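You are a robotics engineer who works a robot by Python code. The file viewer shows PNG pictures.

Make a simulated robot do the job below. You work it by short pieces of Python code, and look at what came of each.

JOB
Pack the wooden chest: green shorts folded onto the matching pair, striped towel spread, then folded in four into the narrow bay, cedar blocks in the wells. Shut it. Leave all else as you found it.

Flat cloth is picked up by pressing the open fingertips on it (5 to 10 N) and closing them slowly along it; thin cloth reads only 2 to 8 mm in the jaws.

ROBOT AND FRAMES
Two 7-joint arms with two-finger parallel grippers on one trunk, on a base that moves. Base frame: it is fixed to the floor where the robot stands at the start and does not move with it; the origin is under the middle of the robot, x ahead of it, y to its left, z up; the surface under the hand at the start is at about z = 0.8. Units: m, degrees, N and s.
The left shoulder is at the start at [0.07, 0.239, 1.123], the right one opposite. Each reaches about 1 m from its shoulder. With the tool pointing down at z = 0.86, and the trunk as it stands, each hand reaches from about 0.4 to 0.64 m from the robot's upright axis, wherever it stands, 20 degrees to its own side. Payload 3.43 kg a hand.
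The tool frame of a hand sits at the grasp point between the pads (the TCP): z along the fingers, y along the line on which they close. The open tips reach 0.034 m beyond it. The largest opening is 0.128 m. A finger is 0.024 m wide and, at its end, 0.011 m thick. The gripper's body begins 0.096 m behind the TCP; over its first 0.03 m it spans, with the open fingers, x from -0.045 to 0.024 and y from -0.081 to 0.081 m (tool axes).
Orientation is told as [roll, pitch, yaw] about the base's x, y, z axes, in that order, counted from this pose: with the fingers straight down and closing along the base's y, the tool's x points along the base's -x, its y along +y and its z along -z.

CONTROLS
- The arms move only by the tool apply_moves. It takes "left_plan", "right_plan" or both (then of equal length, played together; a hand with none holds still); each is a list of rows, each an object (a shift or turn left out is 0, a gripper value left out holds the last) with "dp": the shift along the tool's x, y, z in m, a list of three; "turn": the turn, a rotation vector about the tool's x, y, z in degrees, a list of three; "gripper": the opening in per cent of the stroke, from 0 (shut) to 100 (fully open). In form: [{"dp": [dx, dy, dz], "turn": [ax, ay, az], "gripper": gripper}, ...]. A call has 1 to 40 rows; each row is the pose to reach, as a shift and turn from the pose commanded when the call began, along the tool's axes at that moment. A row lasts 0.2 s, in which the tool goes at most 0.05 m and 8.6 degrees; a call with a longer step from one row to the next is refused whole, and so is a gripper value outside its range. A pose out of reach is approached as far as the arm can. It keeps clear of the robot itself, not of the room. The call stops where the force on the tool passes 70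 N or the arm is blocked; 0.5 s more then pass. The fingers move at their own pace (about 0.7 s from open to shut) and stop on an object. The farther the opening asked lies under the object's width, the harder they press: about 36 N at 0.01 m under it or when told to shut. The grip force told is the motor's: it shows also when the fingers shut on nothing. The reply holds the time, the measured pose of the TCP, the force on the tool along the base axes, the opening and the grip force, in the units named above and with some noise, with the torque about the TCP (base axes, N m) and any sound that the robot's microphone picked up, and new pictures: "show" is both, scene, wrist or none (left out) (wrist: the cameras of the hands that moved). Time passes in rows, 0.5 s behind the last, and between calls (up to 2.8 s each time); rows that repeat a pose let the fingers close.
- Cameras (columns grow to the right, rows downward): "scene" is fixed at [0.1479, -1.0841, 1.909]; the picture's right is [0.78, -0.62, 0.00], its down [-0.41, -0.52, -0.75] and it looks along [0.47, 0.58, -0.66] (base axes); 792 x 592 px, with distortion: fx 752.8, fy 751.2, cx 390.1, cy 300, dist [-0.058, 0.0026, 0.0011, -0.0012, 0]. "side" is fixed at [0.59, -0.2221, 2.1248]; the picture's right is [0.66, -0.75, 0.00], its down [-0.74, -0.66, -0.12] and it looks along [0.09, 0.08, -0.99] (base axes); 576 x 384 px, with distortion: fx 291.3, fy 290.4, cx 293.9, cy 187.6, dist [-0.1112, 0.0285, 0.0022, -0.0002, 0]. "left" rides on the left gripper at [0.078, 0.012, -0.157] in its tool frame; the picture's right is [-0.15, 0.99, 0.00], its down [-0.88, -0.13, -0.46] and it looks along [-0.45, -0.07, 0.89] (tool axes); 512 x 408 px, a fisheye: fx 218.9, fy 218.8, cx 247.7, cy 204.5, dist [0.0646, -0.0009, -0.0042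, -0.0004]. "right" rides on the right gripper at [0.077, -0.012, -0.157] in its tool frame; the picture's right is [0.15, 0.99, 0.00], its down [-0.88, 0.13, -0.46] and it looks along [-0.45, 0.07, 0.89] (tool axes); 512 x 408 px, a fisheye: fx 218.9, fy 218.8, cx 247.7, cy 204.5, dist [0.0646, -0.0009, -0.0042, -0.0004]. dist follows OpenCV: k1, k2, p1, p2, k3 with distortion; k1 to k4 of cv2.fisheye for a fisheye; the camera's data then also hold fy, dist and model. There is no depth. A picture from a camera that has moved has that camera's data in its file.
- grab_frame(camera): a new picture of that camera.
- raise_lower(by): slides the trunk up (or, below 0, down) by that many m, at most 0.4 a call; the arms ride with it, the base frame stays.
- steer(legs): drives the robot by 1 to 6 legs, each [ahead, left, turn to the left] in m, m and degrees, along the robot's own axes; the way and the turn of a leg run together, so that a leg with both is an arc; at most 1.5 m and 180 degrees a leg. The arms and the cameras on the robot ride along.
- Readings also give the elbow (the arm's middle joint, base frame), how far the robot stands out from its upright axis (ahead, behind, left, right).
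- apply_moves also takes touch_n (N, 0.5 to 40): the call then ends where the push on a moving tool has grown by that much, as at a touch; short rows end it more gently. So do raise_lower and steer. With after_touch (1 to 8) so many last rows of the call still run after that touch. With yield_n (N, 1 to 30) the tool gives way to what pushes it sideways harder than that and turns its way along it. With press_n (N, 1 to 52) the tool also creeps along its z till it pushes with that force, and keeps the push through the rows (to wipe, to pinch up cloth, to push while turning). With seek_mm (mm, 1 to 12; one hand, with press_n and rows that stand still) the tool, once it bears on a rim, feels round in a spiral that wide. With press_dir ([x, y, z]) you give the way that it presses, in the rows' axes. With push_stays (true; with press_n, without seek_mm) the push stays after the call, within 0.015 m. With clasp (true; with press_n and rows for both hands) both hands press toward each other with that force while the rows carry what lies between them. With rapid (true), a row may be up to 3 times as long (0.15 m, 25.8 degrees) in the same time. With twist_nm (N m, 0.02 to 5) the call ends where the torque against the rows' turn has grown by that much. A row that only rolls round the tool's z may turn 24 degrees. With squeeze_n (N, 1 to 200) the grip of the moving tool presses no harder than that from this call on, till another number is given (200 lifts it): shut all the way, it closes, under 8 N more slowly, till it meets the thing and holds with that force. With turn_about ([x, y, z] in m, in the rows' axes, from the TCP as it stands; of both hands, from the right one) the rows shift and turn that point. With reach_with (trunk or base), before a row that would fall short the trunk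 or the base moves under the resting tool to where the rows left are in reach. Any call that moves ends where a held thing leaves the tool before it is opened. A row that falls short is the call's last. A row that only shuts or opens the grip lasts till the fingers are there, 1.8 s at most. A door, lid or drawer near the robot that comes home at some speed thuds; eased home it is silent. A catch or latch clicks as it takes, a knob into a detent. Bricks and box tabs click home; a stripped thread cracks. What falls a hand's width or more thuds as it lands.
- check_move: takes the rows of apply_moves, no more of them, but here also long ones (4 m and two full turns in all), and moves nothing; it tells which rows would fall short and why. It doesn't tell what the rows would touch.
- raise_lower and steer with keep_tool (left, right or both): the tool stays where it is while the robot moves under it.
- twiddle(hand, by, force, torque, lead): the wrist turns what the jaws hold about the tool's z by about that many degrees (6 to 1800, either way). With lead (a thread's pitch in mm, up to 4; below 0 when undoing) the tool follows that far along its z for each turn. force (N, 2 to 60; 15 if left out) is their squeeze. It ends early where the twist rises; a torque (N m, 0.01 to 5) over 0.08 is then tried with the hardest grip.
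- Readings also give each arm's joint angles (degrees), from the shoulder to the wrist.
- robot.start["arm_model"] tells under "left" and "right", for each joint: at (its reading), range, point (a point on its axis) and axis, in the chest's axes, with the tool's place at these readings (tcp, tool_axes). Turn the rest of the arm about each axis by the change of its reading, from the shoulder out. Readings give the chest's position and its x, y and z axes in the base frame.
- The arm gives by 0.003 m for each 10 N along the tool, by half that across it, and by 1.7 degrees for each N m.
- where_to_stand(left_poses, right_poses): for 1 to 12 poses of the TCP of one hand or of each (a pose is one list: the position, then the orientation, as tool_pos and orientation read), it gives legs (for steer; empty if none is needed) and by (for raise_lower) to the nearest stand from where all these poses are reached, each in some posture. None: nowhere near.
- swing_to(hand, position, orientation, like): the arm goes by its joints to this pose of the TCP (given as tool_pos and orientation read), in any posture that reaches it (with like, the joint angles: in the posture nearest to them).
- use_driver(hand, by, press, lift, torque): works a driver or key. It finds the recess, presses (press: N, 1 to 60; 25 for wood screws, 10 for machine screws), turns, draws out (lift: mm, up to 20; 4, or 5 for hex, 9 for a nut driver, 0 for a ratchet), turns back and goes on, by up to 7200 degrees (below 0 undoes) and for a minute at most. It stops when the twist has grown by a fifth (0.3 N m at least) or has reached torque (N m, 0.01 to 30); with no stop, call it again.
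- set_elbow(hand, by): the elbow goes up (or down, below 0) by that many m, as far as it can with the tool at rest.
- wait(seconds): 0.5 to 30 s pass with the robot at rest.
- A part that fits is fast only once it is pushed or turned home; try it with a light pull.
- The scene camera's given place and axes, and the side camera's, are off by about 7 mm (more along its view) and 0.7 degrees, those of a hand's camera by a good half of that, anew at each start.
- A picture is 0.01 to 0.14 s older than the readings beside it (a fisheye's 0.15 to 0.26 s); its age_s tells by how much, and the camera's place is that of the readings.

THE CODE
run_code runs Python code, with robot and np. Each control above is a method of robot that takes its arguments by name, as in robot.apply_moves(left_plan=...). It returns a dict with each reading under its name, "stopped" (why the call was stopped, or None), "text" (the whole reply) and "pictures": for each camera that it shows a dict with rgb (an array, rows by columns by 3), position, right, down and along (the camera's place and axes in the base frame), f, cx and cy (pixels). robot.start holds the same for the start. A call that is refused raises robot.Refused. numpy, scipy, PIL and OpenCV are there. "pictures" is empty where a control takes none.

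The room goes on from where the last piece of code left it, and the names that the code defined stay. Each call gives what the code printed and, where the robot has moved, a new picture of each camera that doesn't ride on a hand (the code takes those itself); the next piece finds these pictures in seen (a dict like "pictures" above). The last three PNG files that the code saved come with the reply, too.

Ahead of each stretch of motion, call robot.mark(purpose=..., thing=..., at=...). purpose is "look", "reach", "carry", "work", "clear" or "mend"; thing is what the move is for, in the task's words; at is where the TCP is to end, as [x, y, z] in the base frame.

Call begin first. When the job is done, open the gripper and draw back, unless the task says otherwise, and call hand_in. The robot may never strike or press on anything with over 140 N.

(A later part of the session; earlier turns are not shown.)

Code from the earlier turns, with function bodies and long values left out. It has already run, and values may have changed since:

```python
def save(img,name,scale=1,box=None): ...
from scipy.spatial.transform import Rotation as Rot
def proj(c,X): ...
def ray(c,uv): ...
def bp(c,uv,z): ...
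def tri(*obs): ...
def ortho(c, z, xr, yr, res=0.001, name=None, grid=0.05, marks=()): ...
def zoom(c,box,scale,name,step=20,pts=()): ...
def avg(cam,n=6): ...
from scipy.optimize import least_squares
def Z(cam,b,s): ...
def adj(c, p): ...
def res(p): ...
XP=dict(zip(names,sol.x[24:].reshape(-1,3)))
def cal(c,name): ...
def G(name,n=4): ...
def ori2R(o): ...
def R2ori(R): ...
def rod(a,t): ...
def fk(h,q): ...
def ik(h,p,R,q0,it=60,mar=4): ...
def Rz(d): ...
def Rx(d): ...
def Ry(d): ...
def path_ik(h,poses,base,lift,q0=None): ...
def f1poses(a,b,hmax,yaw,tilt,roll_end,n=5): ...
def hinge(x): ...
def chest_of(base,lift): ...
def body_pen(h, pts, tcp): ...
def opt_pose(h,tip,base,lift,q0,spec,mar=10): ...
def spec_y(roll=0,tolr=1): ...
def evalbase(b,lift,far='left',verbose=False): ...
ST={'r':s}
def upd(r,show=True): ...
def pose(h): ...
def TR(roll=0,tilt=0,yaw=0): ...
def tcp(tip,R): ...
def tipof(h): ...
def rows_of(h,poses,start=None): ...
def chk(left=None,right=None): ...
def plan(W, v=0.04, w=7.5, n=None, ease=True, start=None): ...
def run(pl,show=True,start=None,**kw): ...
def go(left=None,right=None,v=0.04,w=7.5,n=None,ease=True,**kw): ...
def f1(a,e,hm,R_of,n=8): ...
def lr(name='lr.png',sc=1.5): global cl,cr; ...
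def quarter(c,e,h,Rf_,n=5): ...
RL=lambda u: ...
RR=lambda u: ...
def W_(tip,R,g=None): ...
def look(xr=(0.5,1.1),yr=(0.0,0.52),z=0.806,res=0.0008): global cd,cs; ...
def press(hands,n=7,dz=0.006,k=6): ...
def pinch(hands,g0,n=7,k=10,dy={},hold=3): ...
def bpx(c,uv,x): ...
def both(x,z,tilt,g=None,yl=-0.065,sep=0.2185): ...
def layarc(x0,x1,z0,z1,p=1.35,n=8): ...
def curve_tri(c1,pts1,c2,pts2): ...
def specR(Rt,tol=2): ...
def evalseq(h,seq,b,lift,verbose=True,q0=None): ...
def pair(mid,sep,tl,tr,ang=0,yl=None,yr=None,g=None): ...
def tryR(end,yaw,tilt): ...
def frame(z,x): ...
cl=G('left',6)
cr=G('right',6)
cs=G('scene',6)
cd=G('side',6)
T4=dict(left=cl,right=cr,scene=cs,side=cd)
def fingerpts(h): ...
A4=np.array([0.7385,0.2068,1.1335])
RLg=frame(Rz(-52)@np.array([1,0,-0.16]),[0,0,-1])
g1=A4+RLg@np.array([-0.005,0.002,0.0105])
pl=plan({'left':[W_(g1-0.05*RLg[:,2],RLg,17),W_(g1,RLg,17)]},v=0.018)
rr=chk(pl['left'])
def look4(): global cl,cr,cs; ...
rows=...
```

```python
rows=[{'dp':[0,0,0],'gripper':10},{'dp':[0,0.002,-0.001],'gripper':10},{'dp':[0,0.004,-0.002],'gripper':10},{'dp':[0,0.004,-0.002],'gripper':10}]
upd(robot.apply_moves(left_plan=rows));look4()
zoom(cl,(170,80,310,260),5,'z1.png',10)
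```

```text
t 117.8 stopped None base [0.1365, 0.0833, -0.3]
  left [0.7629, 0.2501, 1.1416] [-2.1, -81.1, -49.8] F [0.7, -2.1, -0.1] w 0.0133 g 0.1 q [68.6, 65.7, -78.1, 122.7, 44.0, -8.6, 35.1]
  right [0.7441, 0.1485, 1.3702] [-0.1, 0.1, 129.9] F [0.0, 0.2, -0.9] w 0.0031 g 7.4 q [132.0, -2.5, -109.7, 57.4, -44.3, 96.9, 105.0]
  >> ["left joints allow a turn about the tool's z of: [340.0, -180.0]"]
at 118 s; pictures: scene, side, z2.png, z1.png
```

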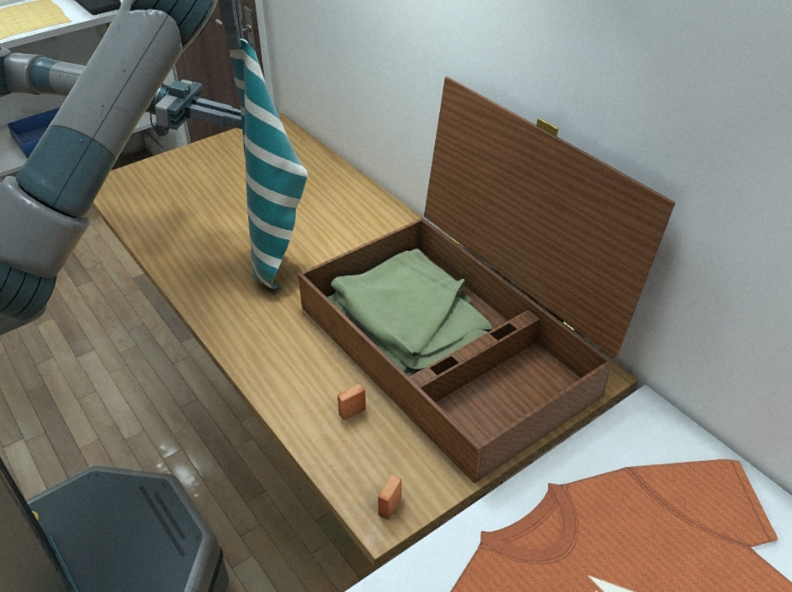

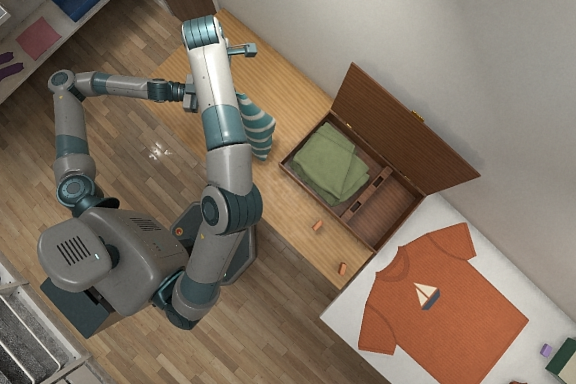

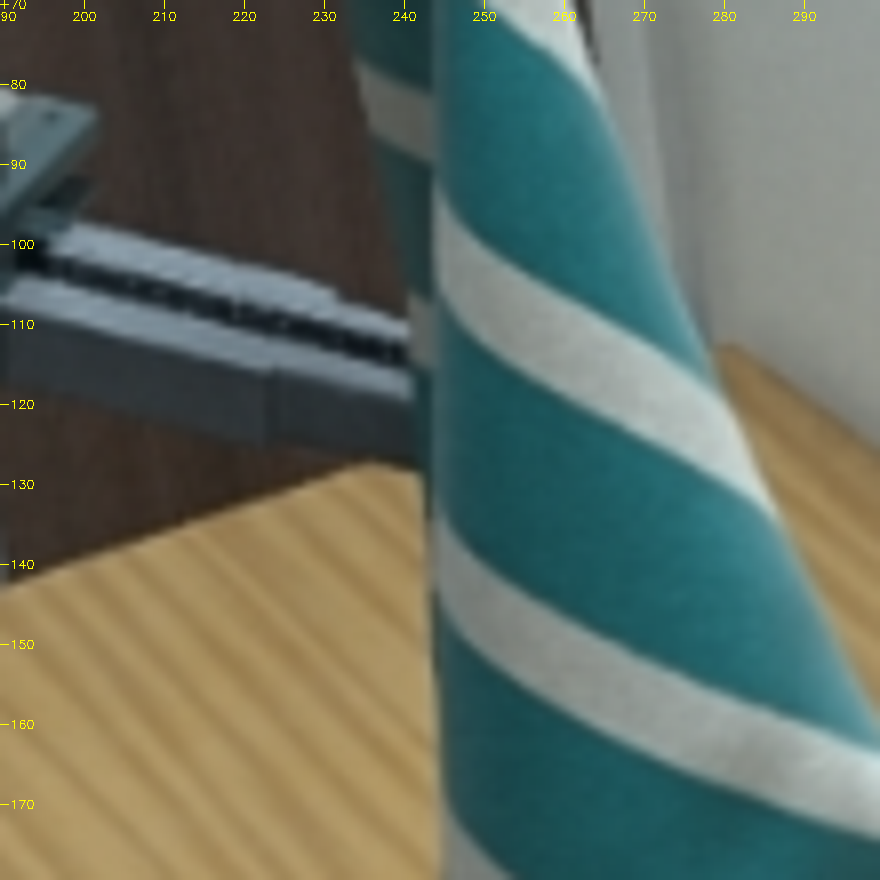

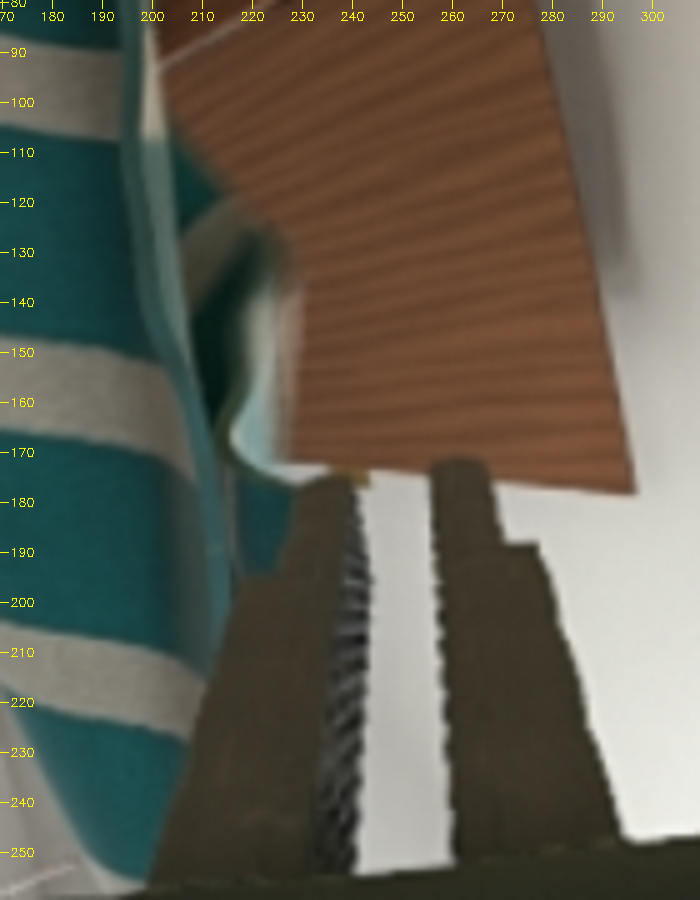

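```python
cl=G('left',8);cs=G('scene',8);cr=G('right',8)
zoom(cl,(150,20,310,260),4.5,'z1.png',10);zoom(cs,(190,20,320,300),4,'z2.png',10);zoom(cr,(160,70,300,240),6,'z3.png',10)
```

```text
at 122 s; pictures: z1.png, z2.png, z3.png
```

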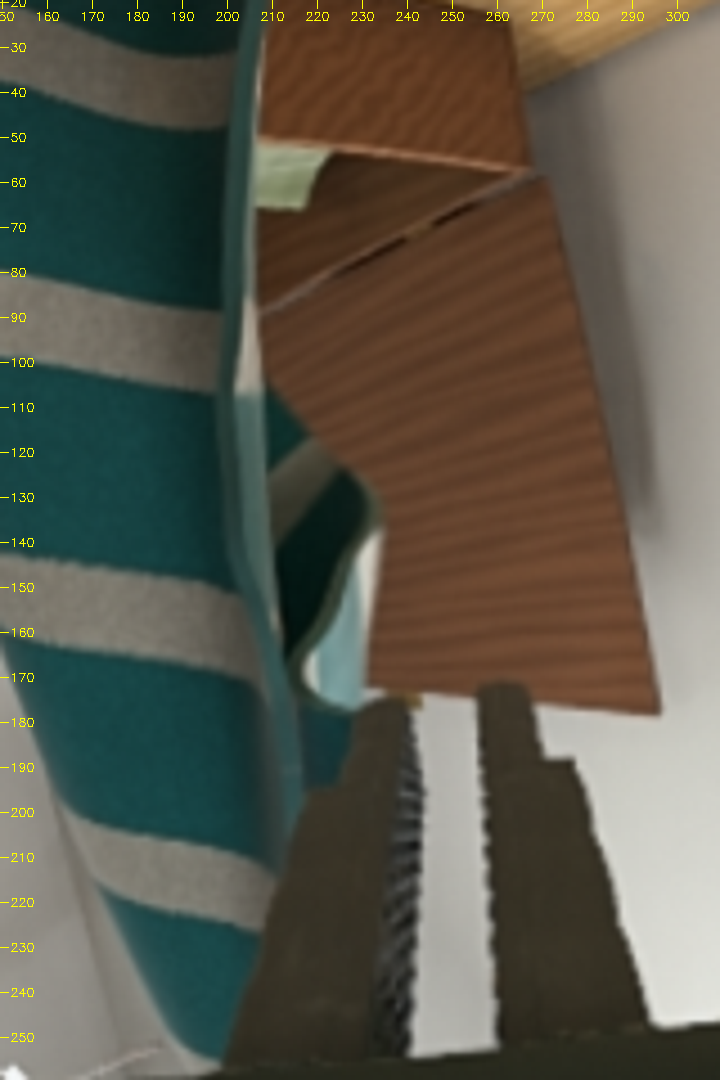

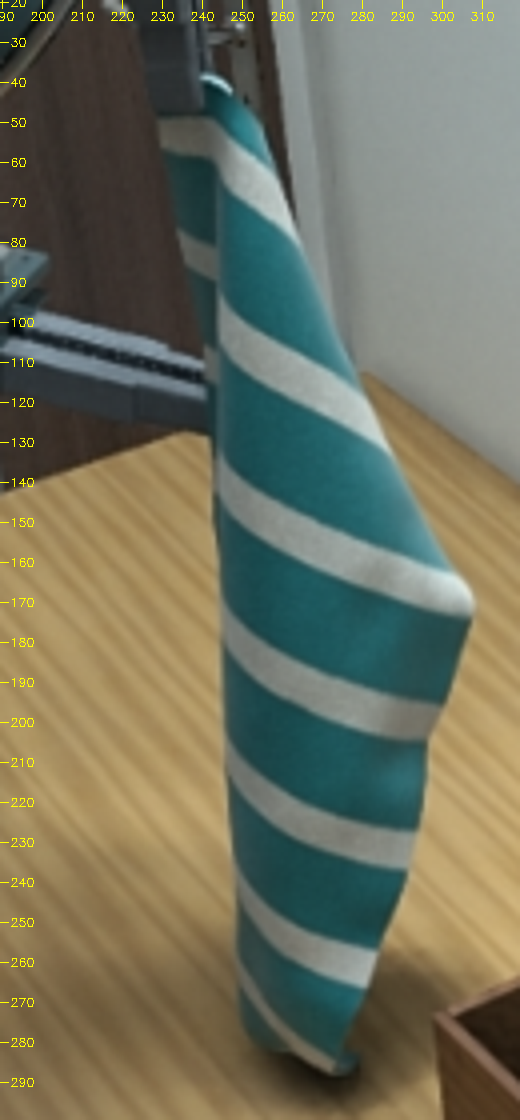

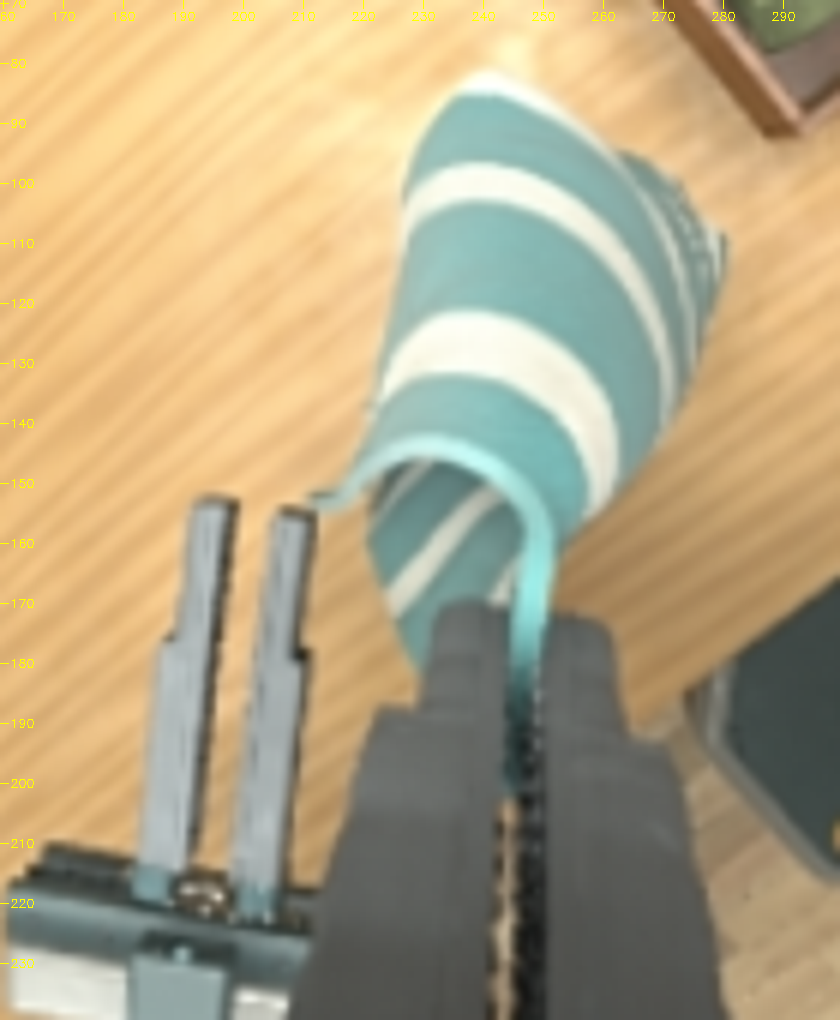

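```python
C4=np.array([0.752,0.233,0.861])
RLc=frame(Rz(-50)@np.array([1,0,-0.3]),[0,0,-1])
t0_=tipof('left');Rn=pose('left')[1]
pl=plan({'left':[W_(t0_-0.05*Rn[:,2]+0.01*Rn[:,1],Rn,25),W_(C4-0.10*RLc[:,2]+[0,0,0.10],RLc,25),W_(C4-0.075*RLc[:,2]+[0,0,0.02],RLc,25)]},v=0.035)
rr=chk(pl['left'])
if 'every row' in rr['text']:
    robot.mark(purpose='mend',thing='striped towel',at=tcp(C4,RLc).tolist())
    run(pl)
```

```text
every row is in reach
t 126.0 stopped None base [0.1365, 0.0833, -0.3]
  left [0.6847, 0.3139, 0.9124] [0.9, -73.2, -51.1] F [0.8, -1.9, -0.2] w 0.0322 g 0.1 q [28.7, 68.0, -64.1, 116.3, 36.1, 2.2, 19.4]
  right [0.7439, 0.1484, 1.3703] [-0.1, 0.1, 129.9] F [-0.1, -0.3, -1.2] w 0.0031 g 7.8 q [131.9, -2.5, -109.7, 57.3, -44.4, 96.9, 104.9]
  >> ["left joints allow a turn about the tool's z of: [300.0, -200.0]"]
at 126 s; pictures: scene, side
```

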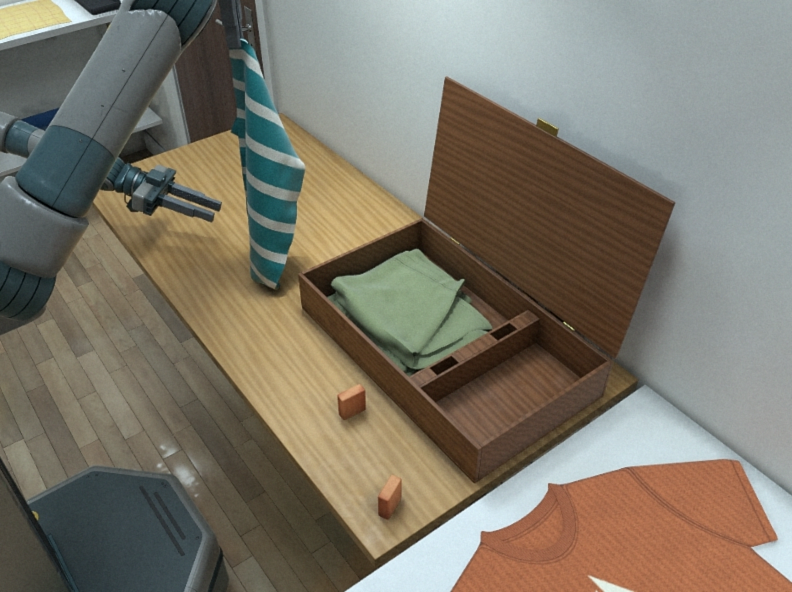

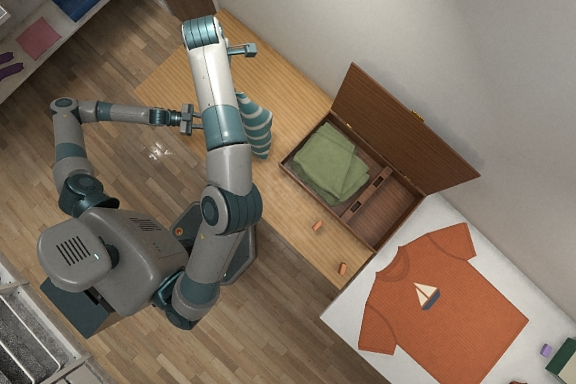

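```python
cl=G('left',8);cs=G('scene',8);cr=G('right',8)
zoom(cl,(130,60,350,260),5,'z1.png',10);zoom(cs,(190,100,320,300),5,'z2.png',10);zoom(cr,(160,70,300,240),6,'z3.png',10)
```

```text
at 128 s; pictures: z1.png, z2.png, z3.png
```

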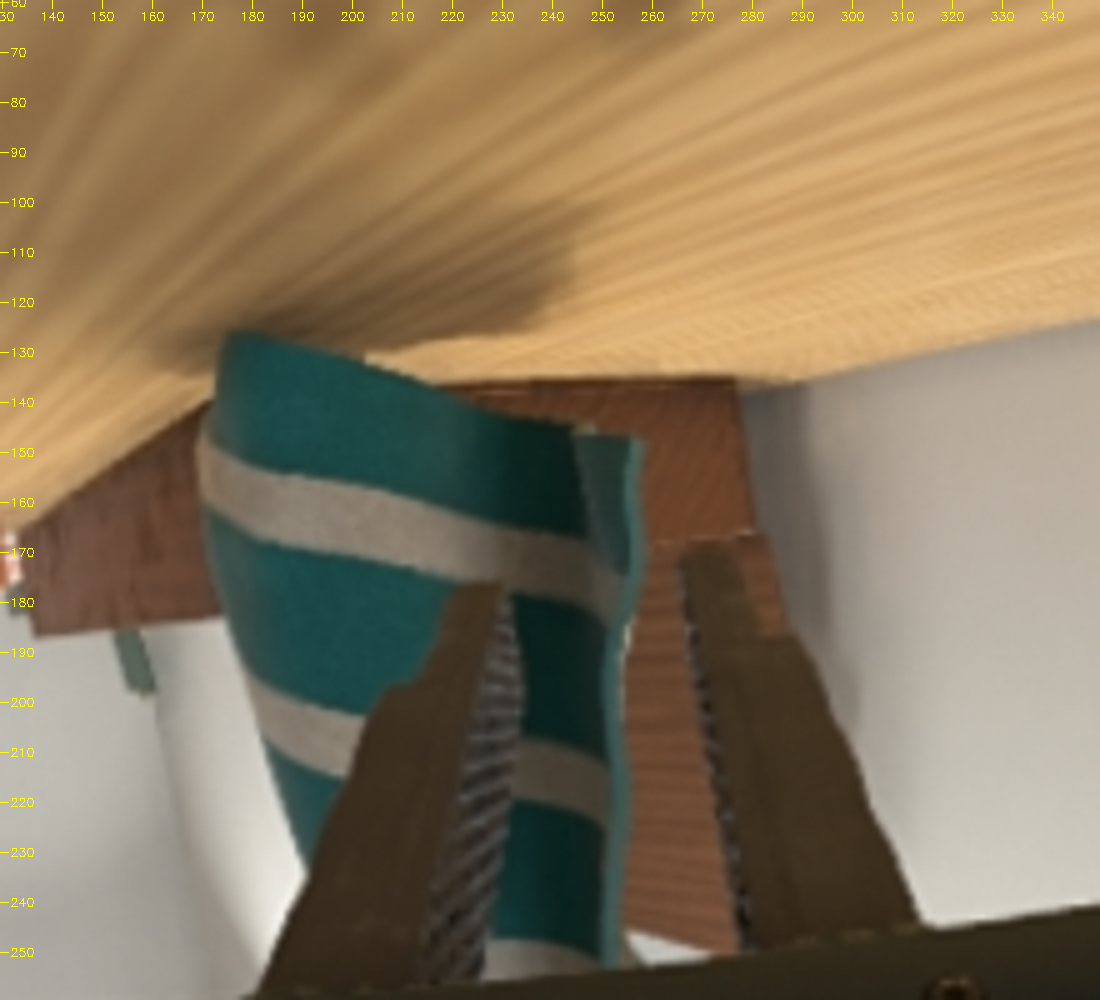

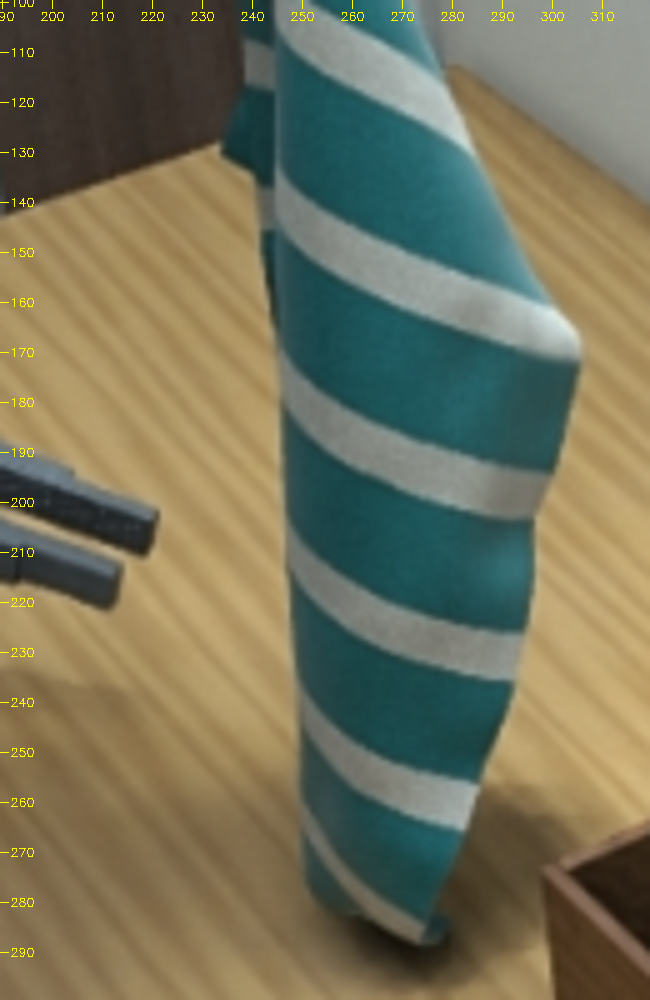

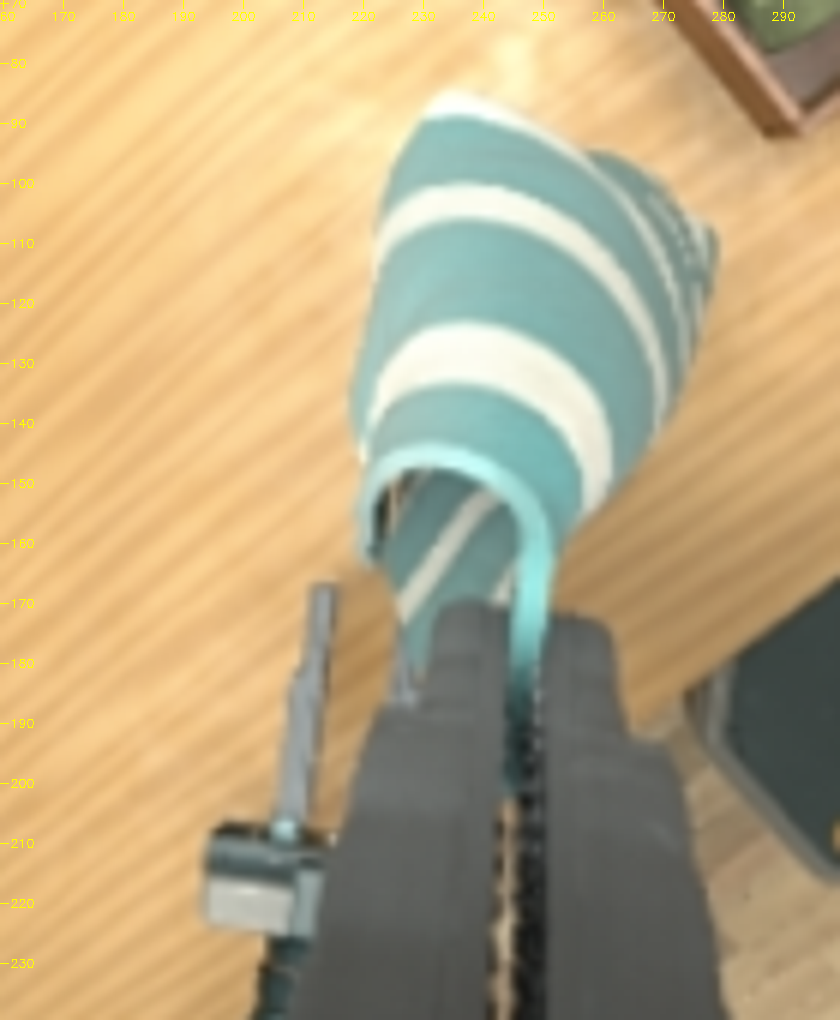

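```python
l5=Z(cl,(130,60),5)
zoom(cl,(235,135,275,260),9,'z1.png',5)
pts=[l5(637,438),l5(633,582),l5(628,618),l5(617,765),l5(619,820),l5(611,950)]
sv=np.array([0,0.041,0.059,0.109,0.127,0.177])
ds=[ray(cl,uv) for c,uv in pts]
p,R=pose('left');tl=tipof('left')
for lean in (0.0,0.1,0.2):
    def f(x):
        X=np.array([cl['position']+d*(x[0]-lean*s_*-1*0+0) for d,s_ in zip(ds,sv)])
        hd=np.array([np.hypot(d[0],d[1]) for d in ds]);X=np.array([cl['position']+d/h*(x[0]+lean*s_) for d,h,s_ in zip(ds,hd,sv)])
        f.X=X;return np.r_[0,np.cumsum(np.linalg.norm(np.diff(X,axis=0),axis=1))]-sv
    so=least_squares(f,[0.3]);print(lean,so.x,f(so.x),f.X[0],f.X[-1],R.T@(f.X[0]-tl))
print(proj(cs,f.X), cl['position'])
print(tri(Z(cs,(190,100),5)(221,153),Z(cr,(160,70),6)(372,562)))
```

```text
0.0 [0.3595] [ 0.      0.006  -0.     -0.0004  0.0007 -0.0019] [0.8113 0.1822 0.8582] [0.7851 0.1621 1.0301] [-0.0008  0.0128  0.1561]
0.1 [0.3465] [ 0.      0.0047 -0.0013 -0.0014  0.0002 -0.0002] [0.8029 0.1921 0.8592] [0.7878 0.1582 1.032 ] [0.0021 0.0127 0.1434]
0.2 [0.3297] [ 0.      0.0033 -0.0026 -0.0023 -0.0002  0.0015] [0.7921 0.2049 0.8605] [0.7883 0.1575 1.0323] [0.0057 0.0126 0.127 ]
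[[269.438  228.9725]
 [269.6197 216.1103]
 [270.0832 213.0792]
 [270.1686 198.4161]
 [270.34   191.6928]
 [270.2985 175.1642]] [0.5797 0.457  0.8854]
(array([0.7473, 0.2118, 1.1318]), [array([0.5, 0.1]), array([0.1, 0.5])])
at 128 s; pictures: z1.png
```

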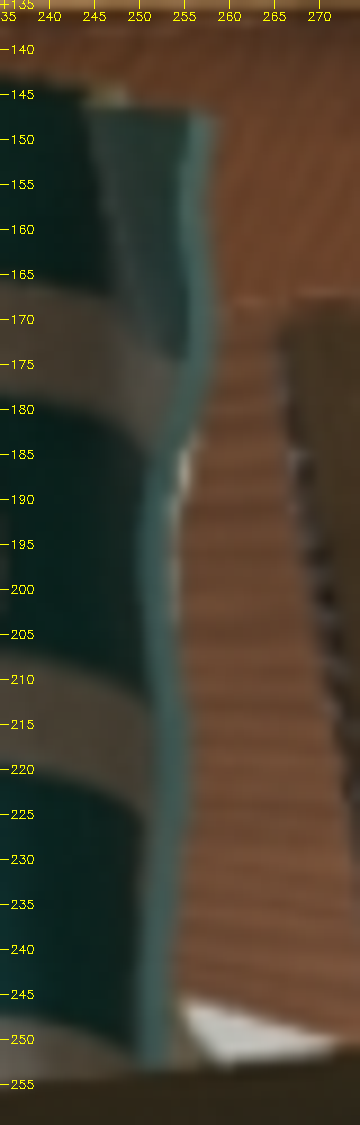

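```python
E4=np.array([[0.7426,0.1926,1.1216],[0.7418,0.1923,1.1047],[0.742,0.1962,1.0546],[0.7425,0.1984,1.0361],[0.7517,0.2327,0.8609]])
print(proj(cl,E4));print(cl['position'],cl['along'],cl['down'],pose('left'))
zoom(cl,(100,60,400,280),3.6,'z1.png',20,pts=list(E4)+[XP['c_bnl'],XP['c_tnl'],XP['c_tfl']])
zoom(T4['left'],(200,0,300,130),7,'z2.png',10,pts=list(E4))
cd=G('side',8);zoom(cd,(160,70,300,180),7,'z3.png',10,pts=list(E4))
```

```text
[[250.5629 310.3844]
 [248.6617 302.5943]
 [245.6913 277.6017]
 [245.0187 267.476 ]
 [246.4392 146.1468]]
[0.5797 0.457  0.8854] [ 0.5729 -0.8004  0.1762] [-0.2205  0.0566  0.9737] (array([0.6847, 0.3139, 0.9124]), array([[-0.1815,  0.7687,  0.6133],
       [ 0.2249,  0.6396, -0.7351],
       [-0.9573,  0.0045, -0.289 ]]))
at 128 s; pictures: z1.png, z2.png, z3.png
```

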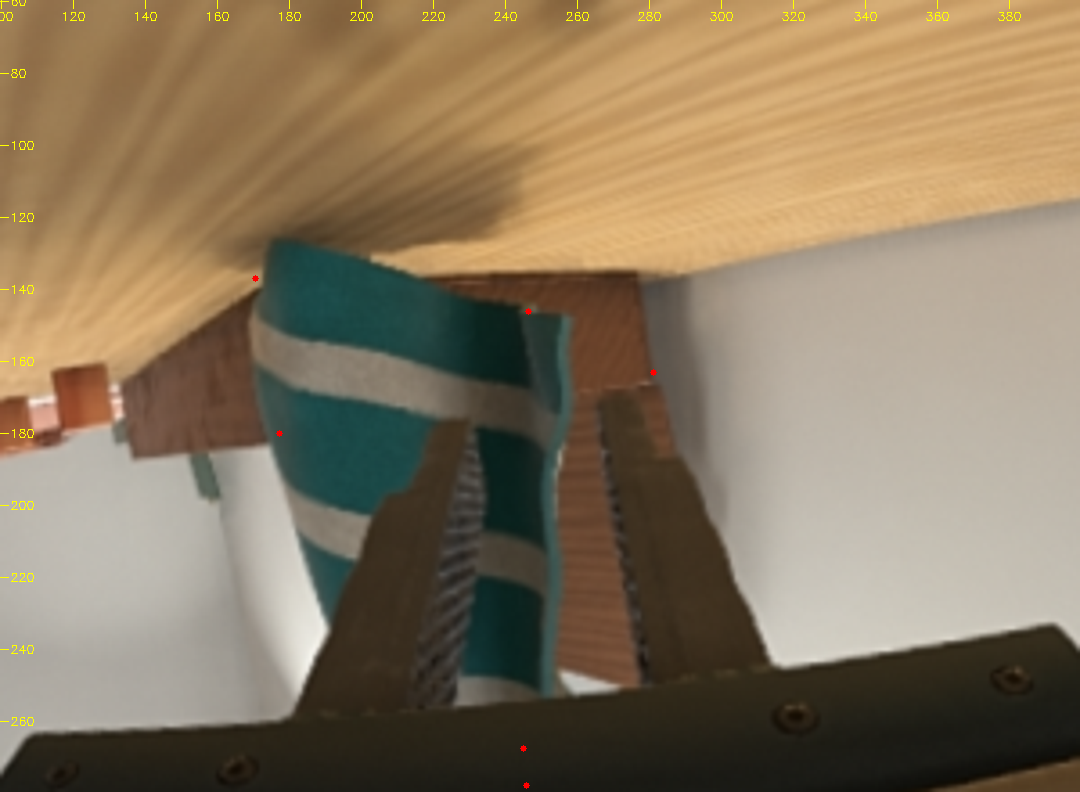

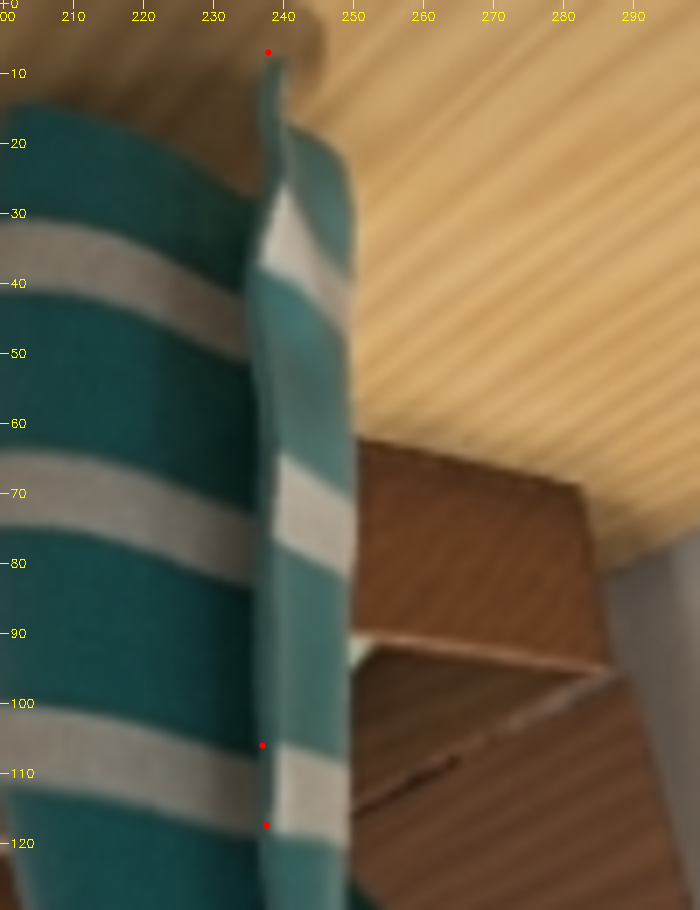

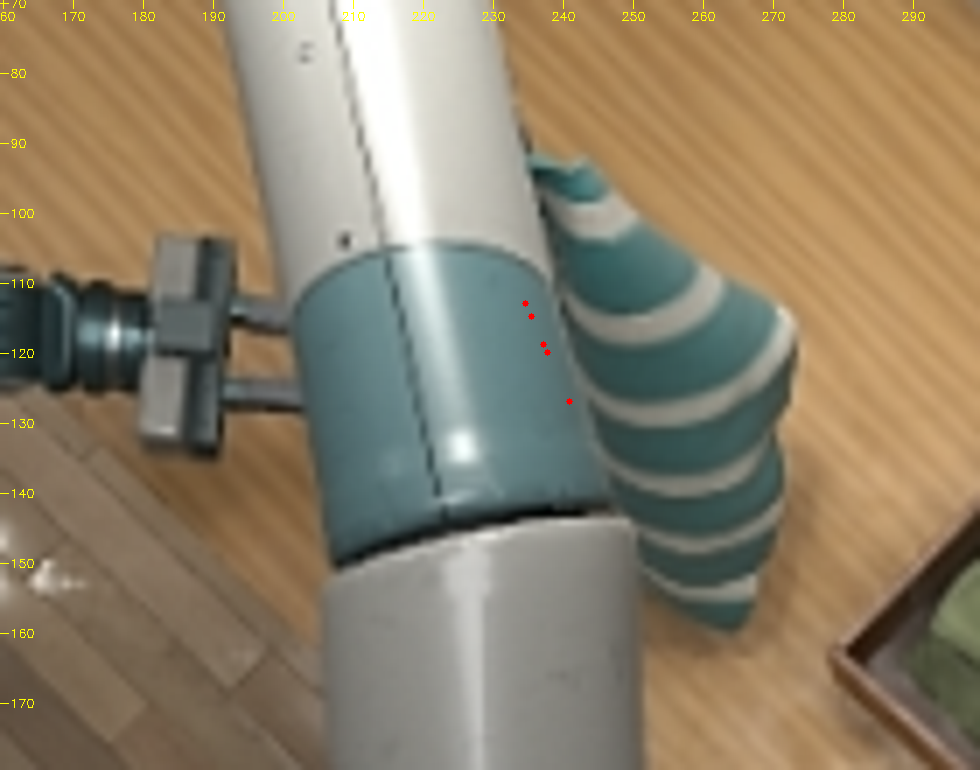

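```python
T5=dict(left=cl,scene=cs)
d=ray(cl,l5(637,438)[1]);C5=cl['position']+d/np.hypot(d[0],d[1])*0.297;print(C5)
RLc=frame(Rz(-51)@np.array([1,0,-0.24]),[0,0,-1])
g=C5+RLc@np.array([-0.018,-0.002,0.012])
pl=plan({'left':[W_(g-0.04*RLc[:,2],RLc,25),W_(g,RLc,25)]},v=0.018)
rr=chk(pl['left'])
if 'every row' in rr['text']:
    run(pl);cl=G('left',6);cs=G('scene',4);zoom(cl,(180,100,320,260),6,'z1.png',10,pts=[C5]);zoom(cs,(190,160,320,300),6,'z2.png',10)
```

```text
[0.7711 0.2299 0.863 ]
every row is in reach
t 130.6 stopped None base [0.1365, 0.0833, -0.3]
  left [0.7586, 0.2426, 0.8853] [0.1, -76.4, -50.9] F [0.6, -2.1, -0.1] w 0.0322 g 0.0 q [36.7, 53.9, -69.3, 104.3, 34.4, 2.0, 19.9]
  right [0.744, 0.1485, 1.3702] [-0.1, 0.1, 129.9] F [-0.1, -0.5, -1.3] w 0.0031 g 7.3 q [131.9, -2.6, -109.7, 57.3, -44.3, 96.9, 105.0]
  >> ["left joints allow a turn about the tool's z of: [300.0, -190.0]"]
at 131 s; pictures: scene, side, z1.png, z2.png
```

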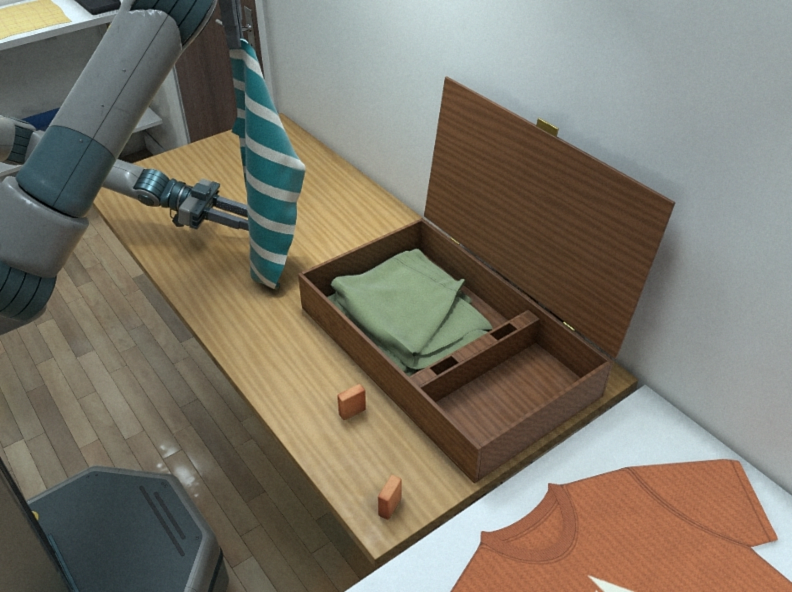

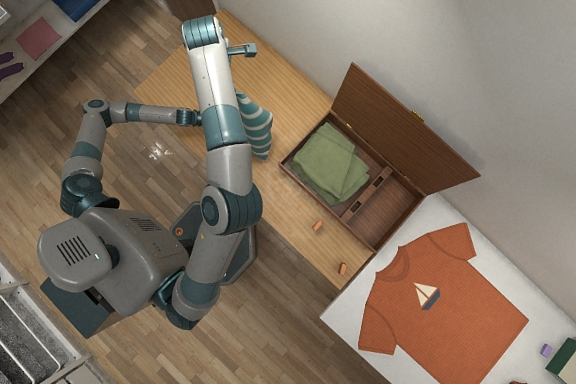

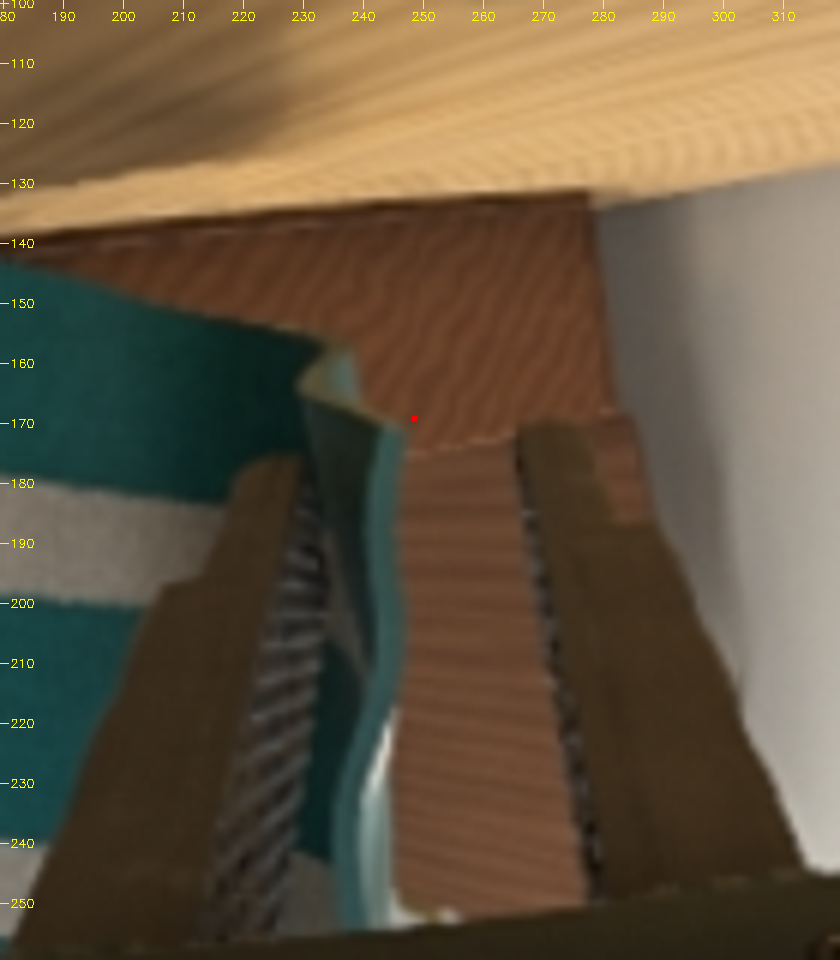

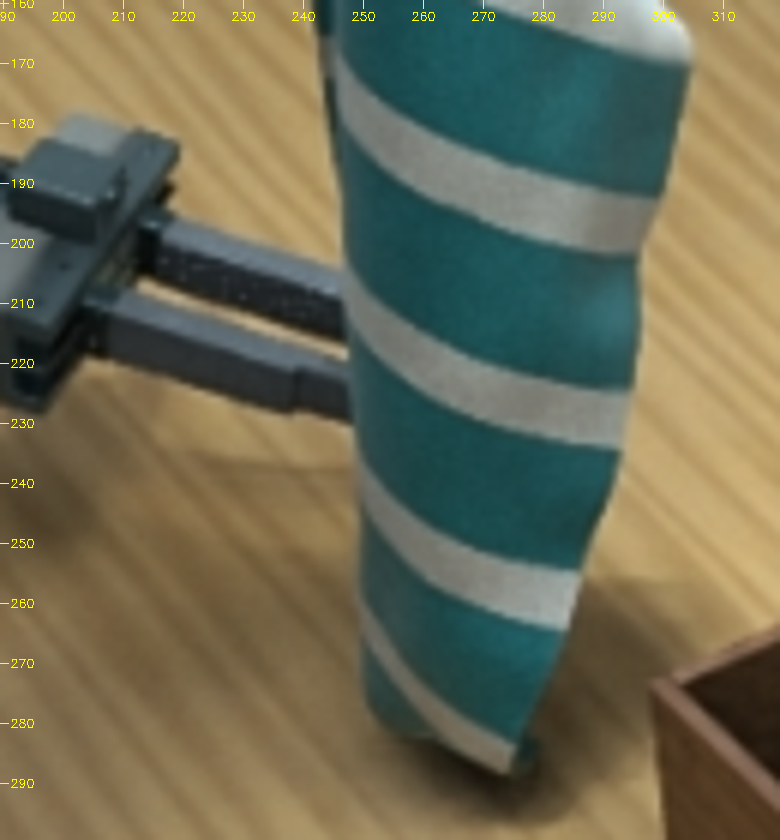

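```python
l6=Z(cl,(180,100),6)
X,e=tri(l5(637,438),l6(392,427));p,R=pose('left');tl=tipof('left');print(X,e,R.T@(X-tl))
X2,e=tri((T5['left'],np.array([255.5,183])),l6(395,705));print(X2,e,R.T@(X2-tl),np.linalg.norm(X2-X))
X3,e=tri((T5['left'],np.array([244,146])),l6(300,390));print(X3,e,R.T@(X3-tl))
print(cl['position'])
```

```text
[0.7619 0.2389 0.8633] [array([-1. , -0.3]), array([1.6, 0.5])] [ 0.0202  0.0002 -0.024 ]
[0.7751 0.2093 0.9119] [array([-0.7, -0.2]), array([1. , 0.2])] [-0.0344 -0.0083 -0.005 ] 0.058433378035940495
[0.7679 0.2054 0.8572] [array([-0.3, -0.1]), array([0.4, 0.2])] [ 0.0191 -0.0163  0.0063]
[0.6557 0.3854 0.8483]
at 131 s; pictures: none, as the robot has not moved
```

```python
rows=[{'dp':[0.001,-0.003,0.005],'gripper':25},{'dp':[0.002,-0.005,0.009],'gripper':16}]+[{'dp':[0.002,-0.005,0.009],'gripper':g} for g in (8,0,0)]
upd(robot.apply_moves(left_plan=rows));cl=G('left',4);zoom(cl,(180,100,320,260),6,'z1.png',10)
print(tipof('left'),tipof('right'),np.linalg.norm(tipof('left')-tipof('right')))
```

```text
t 137.4 stopped None base [0.1365, 0.0833, -0.3]
  left [0.7606, 0.2332, 0.8811] [-0.8, -76.4, -50.0] F [0.7, -2.2, -0.6] w 0.0037 g 12.2 q [36.2, 52.5, -68.7, 103.7, 34.2, 1.3, 19.7]
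  right [0.7441, 0.1484, 1.3702] [-0.1, 0.1, 129.9] F [0.1, -0.5, -1.5] w 0.0031 g 7.5 q [131.9, -2.6, -109.7, 57.3, -44.3, 96.9, 105.0]
  >> ["left joints allow a turn about the tool's z of: [300.0, -200.0]"]
[0.7815 0.2076 0.8731] [0.7442 0.1484 1.3362] 0.46834853074179417
at 137 s; pictures: scene, side, z1.png
```

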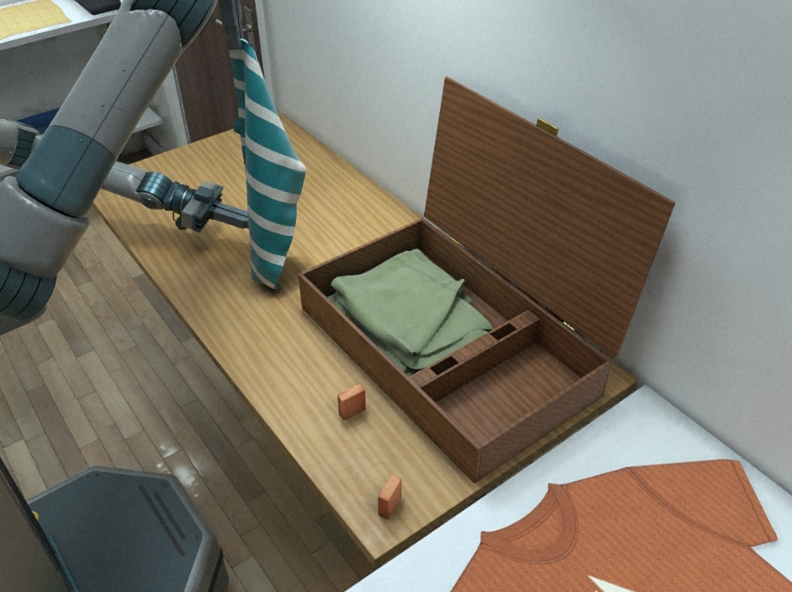

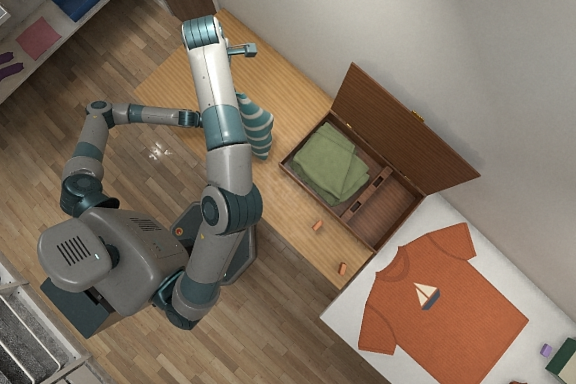

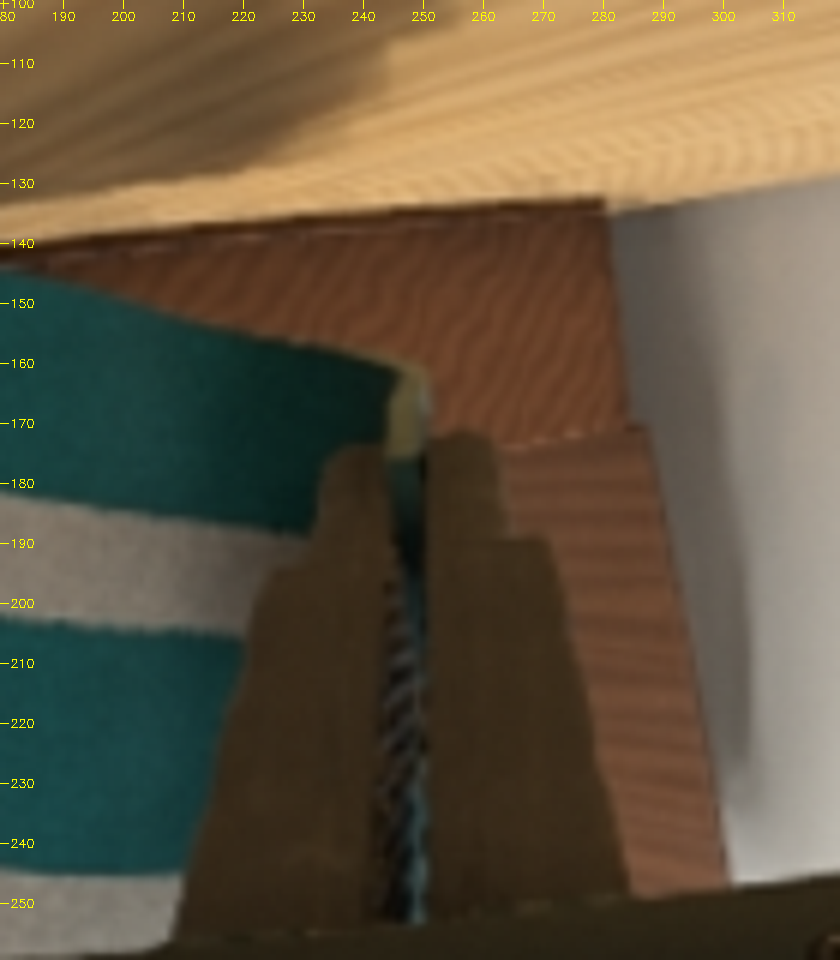

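```python
from scipy.spatial.transform import Slerp
def slerpR(R0,R1,t): return R0@Rot.from_rotvec(t*Rot.from_matrix(R0.T@R1).as_rotvec()).as_matrix()
tl,tr=tipof('left'),tipof('right');RL0=pose('left')[1];RR0=pose('right')[1]
v0=(tl-tr)/np.linalg.norm(tl-tr);v1=Rz(-1.5)@np.array([0,1.,0])
B1=np.array([0.86,0.135,1.16])
RR1=Rz(-1.5)@frame([0.08,0.92,-0.38],[0,0,-1]);RL1=Rz(-1.5)@TR(0,12,-90)
ax=np.cross(v0,v1);an=np.arccos(v0@v1);ax/=np.linalg.norm(ax)
Lw=[];Rw=[]
for t in np.linspace(0,1,7)[1:]:
    v=rod(ax,an*t)@v0;B=tr+(B1-tr)*t**1.3;sep=0.468-0.016*min(1,t*4)
    Lw.append(W_(B+v*sep,slerpR(RL0,RL1,t)));Rw.append(W_(B,slerpR(RR0,RR1,t)))
pl=plan({'left':Lw,'right':Rw},v=0.025,w=5)
print(len(pl['left']));rr=chk(pl['left'],pl['right'])
print(np.array([np.linalg.norm(a[0]+.034*a[1][:,2]-b[0]-.034*b[1][:,2]) for a,b in zip(pl['left'],pl['right'])]))
print(np.array([a[0]+.034*a[1][:,2] for a in Lw]))
```

```text
23
every row is in reach
[0.4671 0.4648 0.4619 0.4594 0.4575 0.4559 0.4542 0.4529 0.452  0.4517 0.4518 0.452  0.452  0.4521 0.4523 0.4521 0.4521 0.4531 0.4527 0.4502 0.4496 0.4507
 0.452 ]
[[0.7926 0.3112 0.8938]
 [0.8072 0.4031 0.9244]
 [0.8231 0.4818 0.9671]
 [0.8391 0.5407 1.0238]
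 [0.8553 0.5765 1.0899]
 [0.8718 0.5868 1.16  ]]
at 137 s; pictures: scene, side
```

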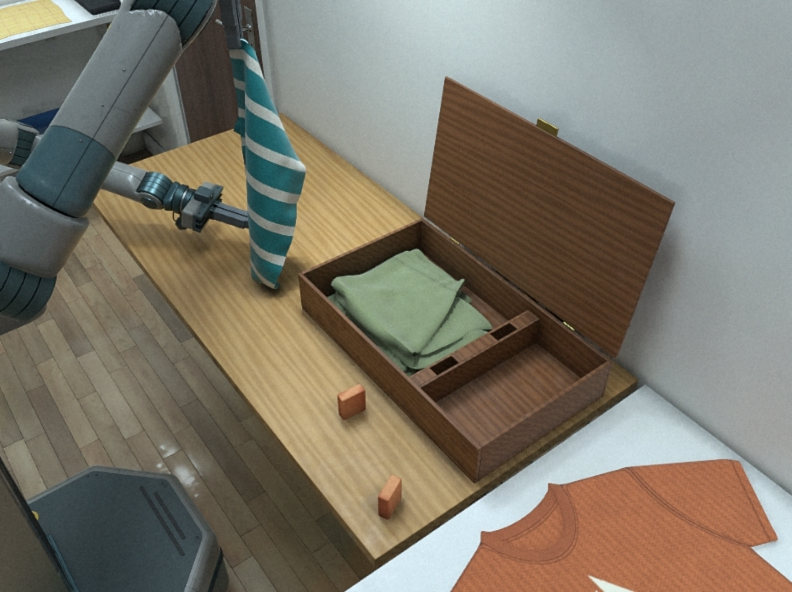

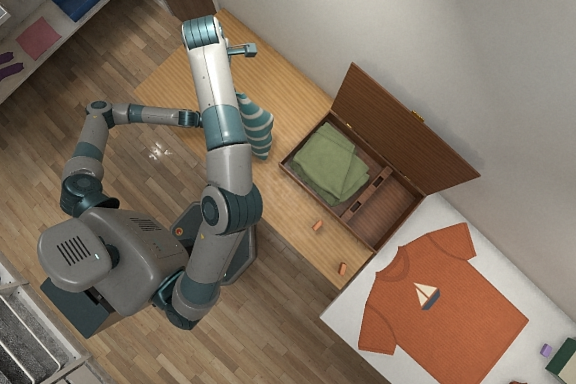

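```python
robot.mark(purpose='work',thing='striped towel',at=Lw[-1][0].tolist())
run(pl);lr();cs=G('scene');cd=G('side');zoom(cs,(180,0,460,280),3.5,'z1.png');zoom(cd,(140,0,340,180),5,'z2.png')
```

```text
t 142.7 stopped None base [0.1365, 0.0833, -0.3]
  left [0.8647, 0.5875, 1.194] [12.1, -0.1, -91.5] F [-0.2, -1.8, -2.0] w 0.0034 g 11.6 q [121.8, 49.4, -122.9, 66.1, -70.7, 79.2, 100.2]
  right [0.8559, 0.1034, 1.1726] [-0.3, -67.5, 83.8] F [0.6, -1.6, 0.1] w 0.0031 g 6.7 q [94.2, 30.6, -97.2, 81.9, -28.0, 36.6, 113.9]
  >> ["left joints allow a turn about the tool's z of: [270.0, -70.0]", "right joints allow a turn about the tool's z of: [110.0, -310.0]"]
at 143 s; pictures: scene, side, lr.png, z1.png, z2.png
```

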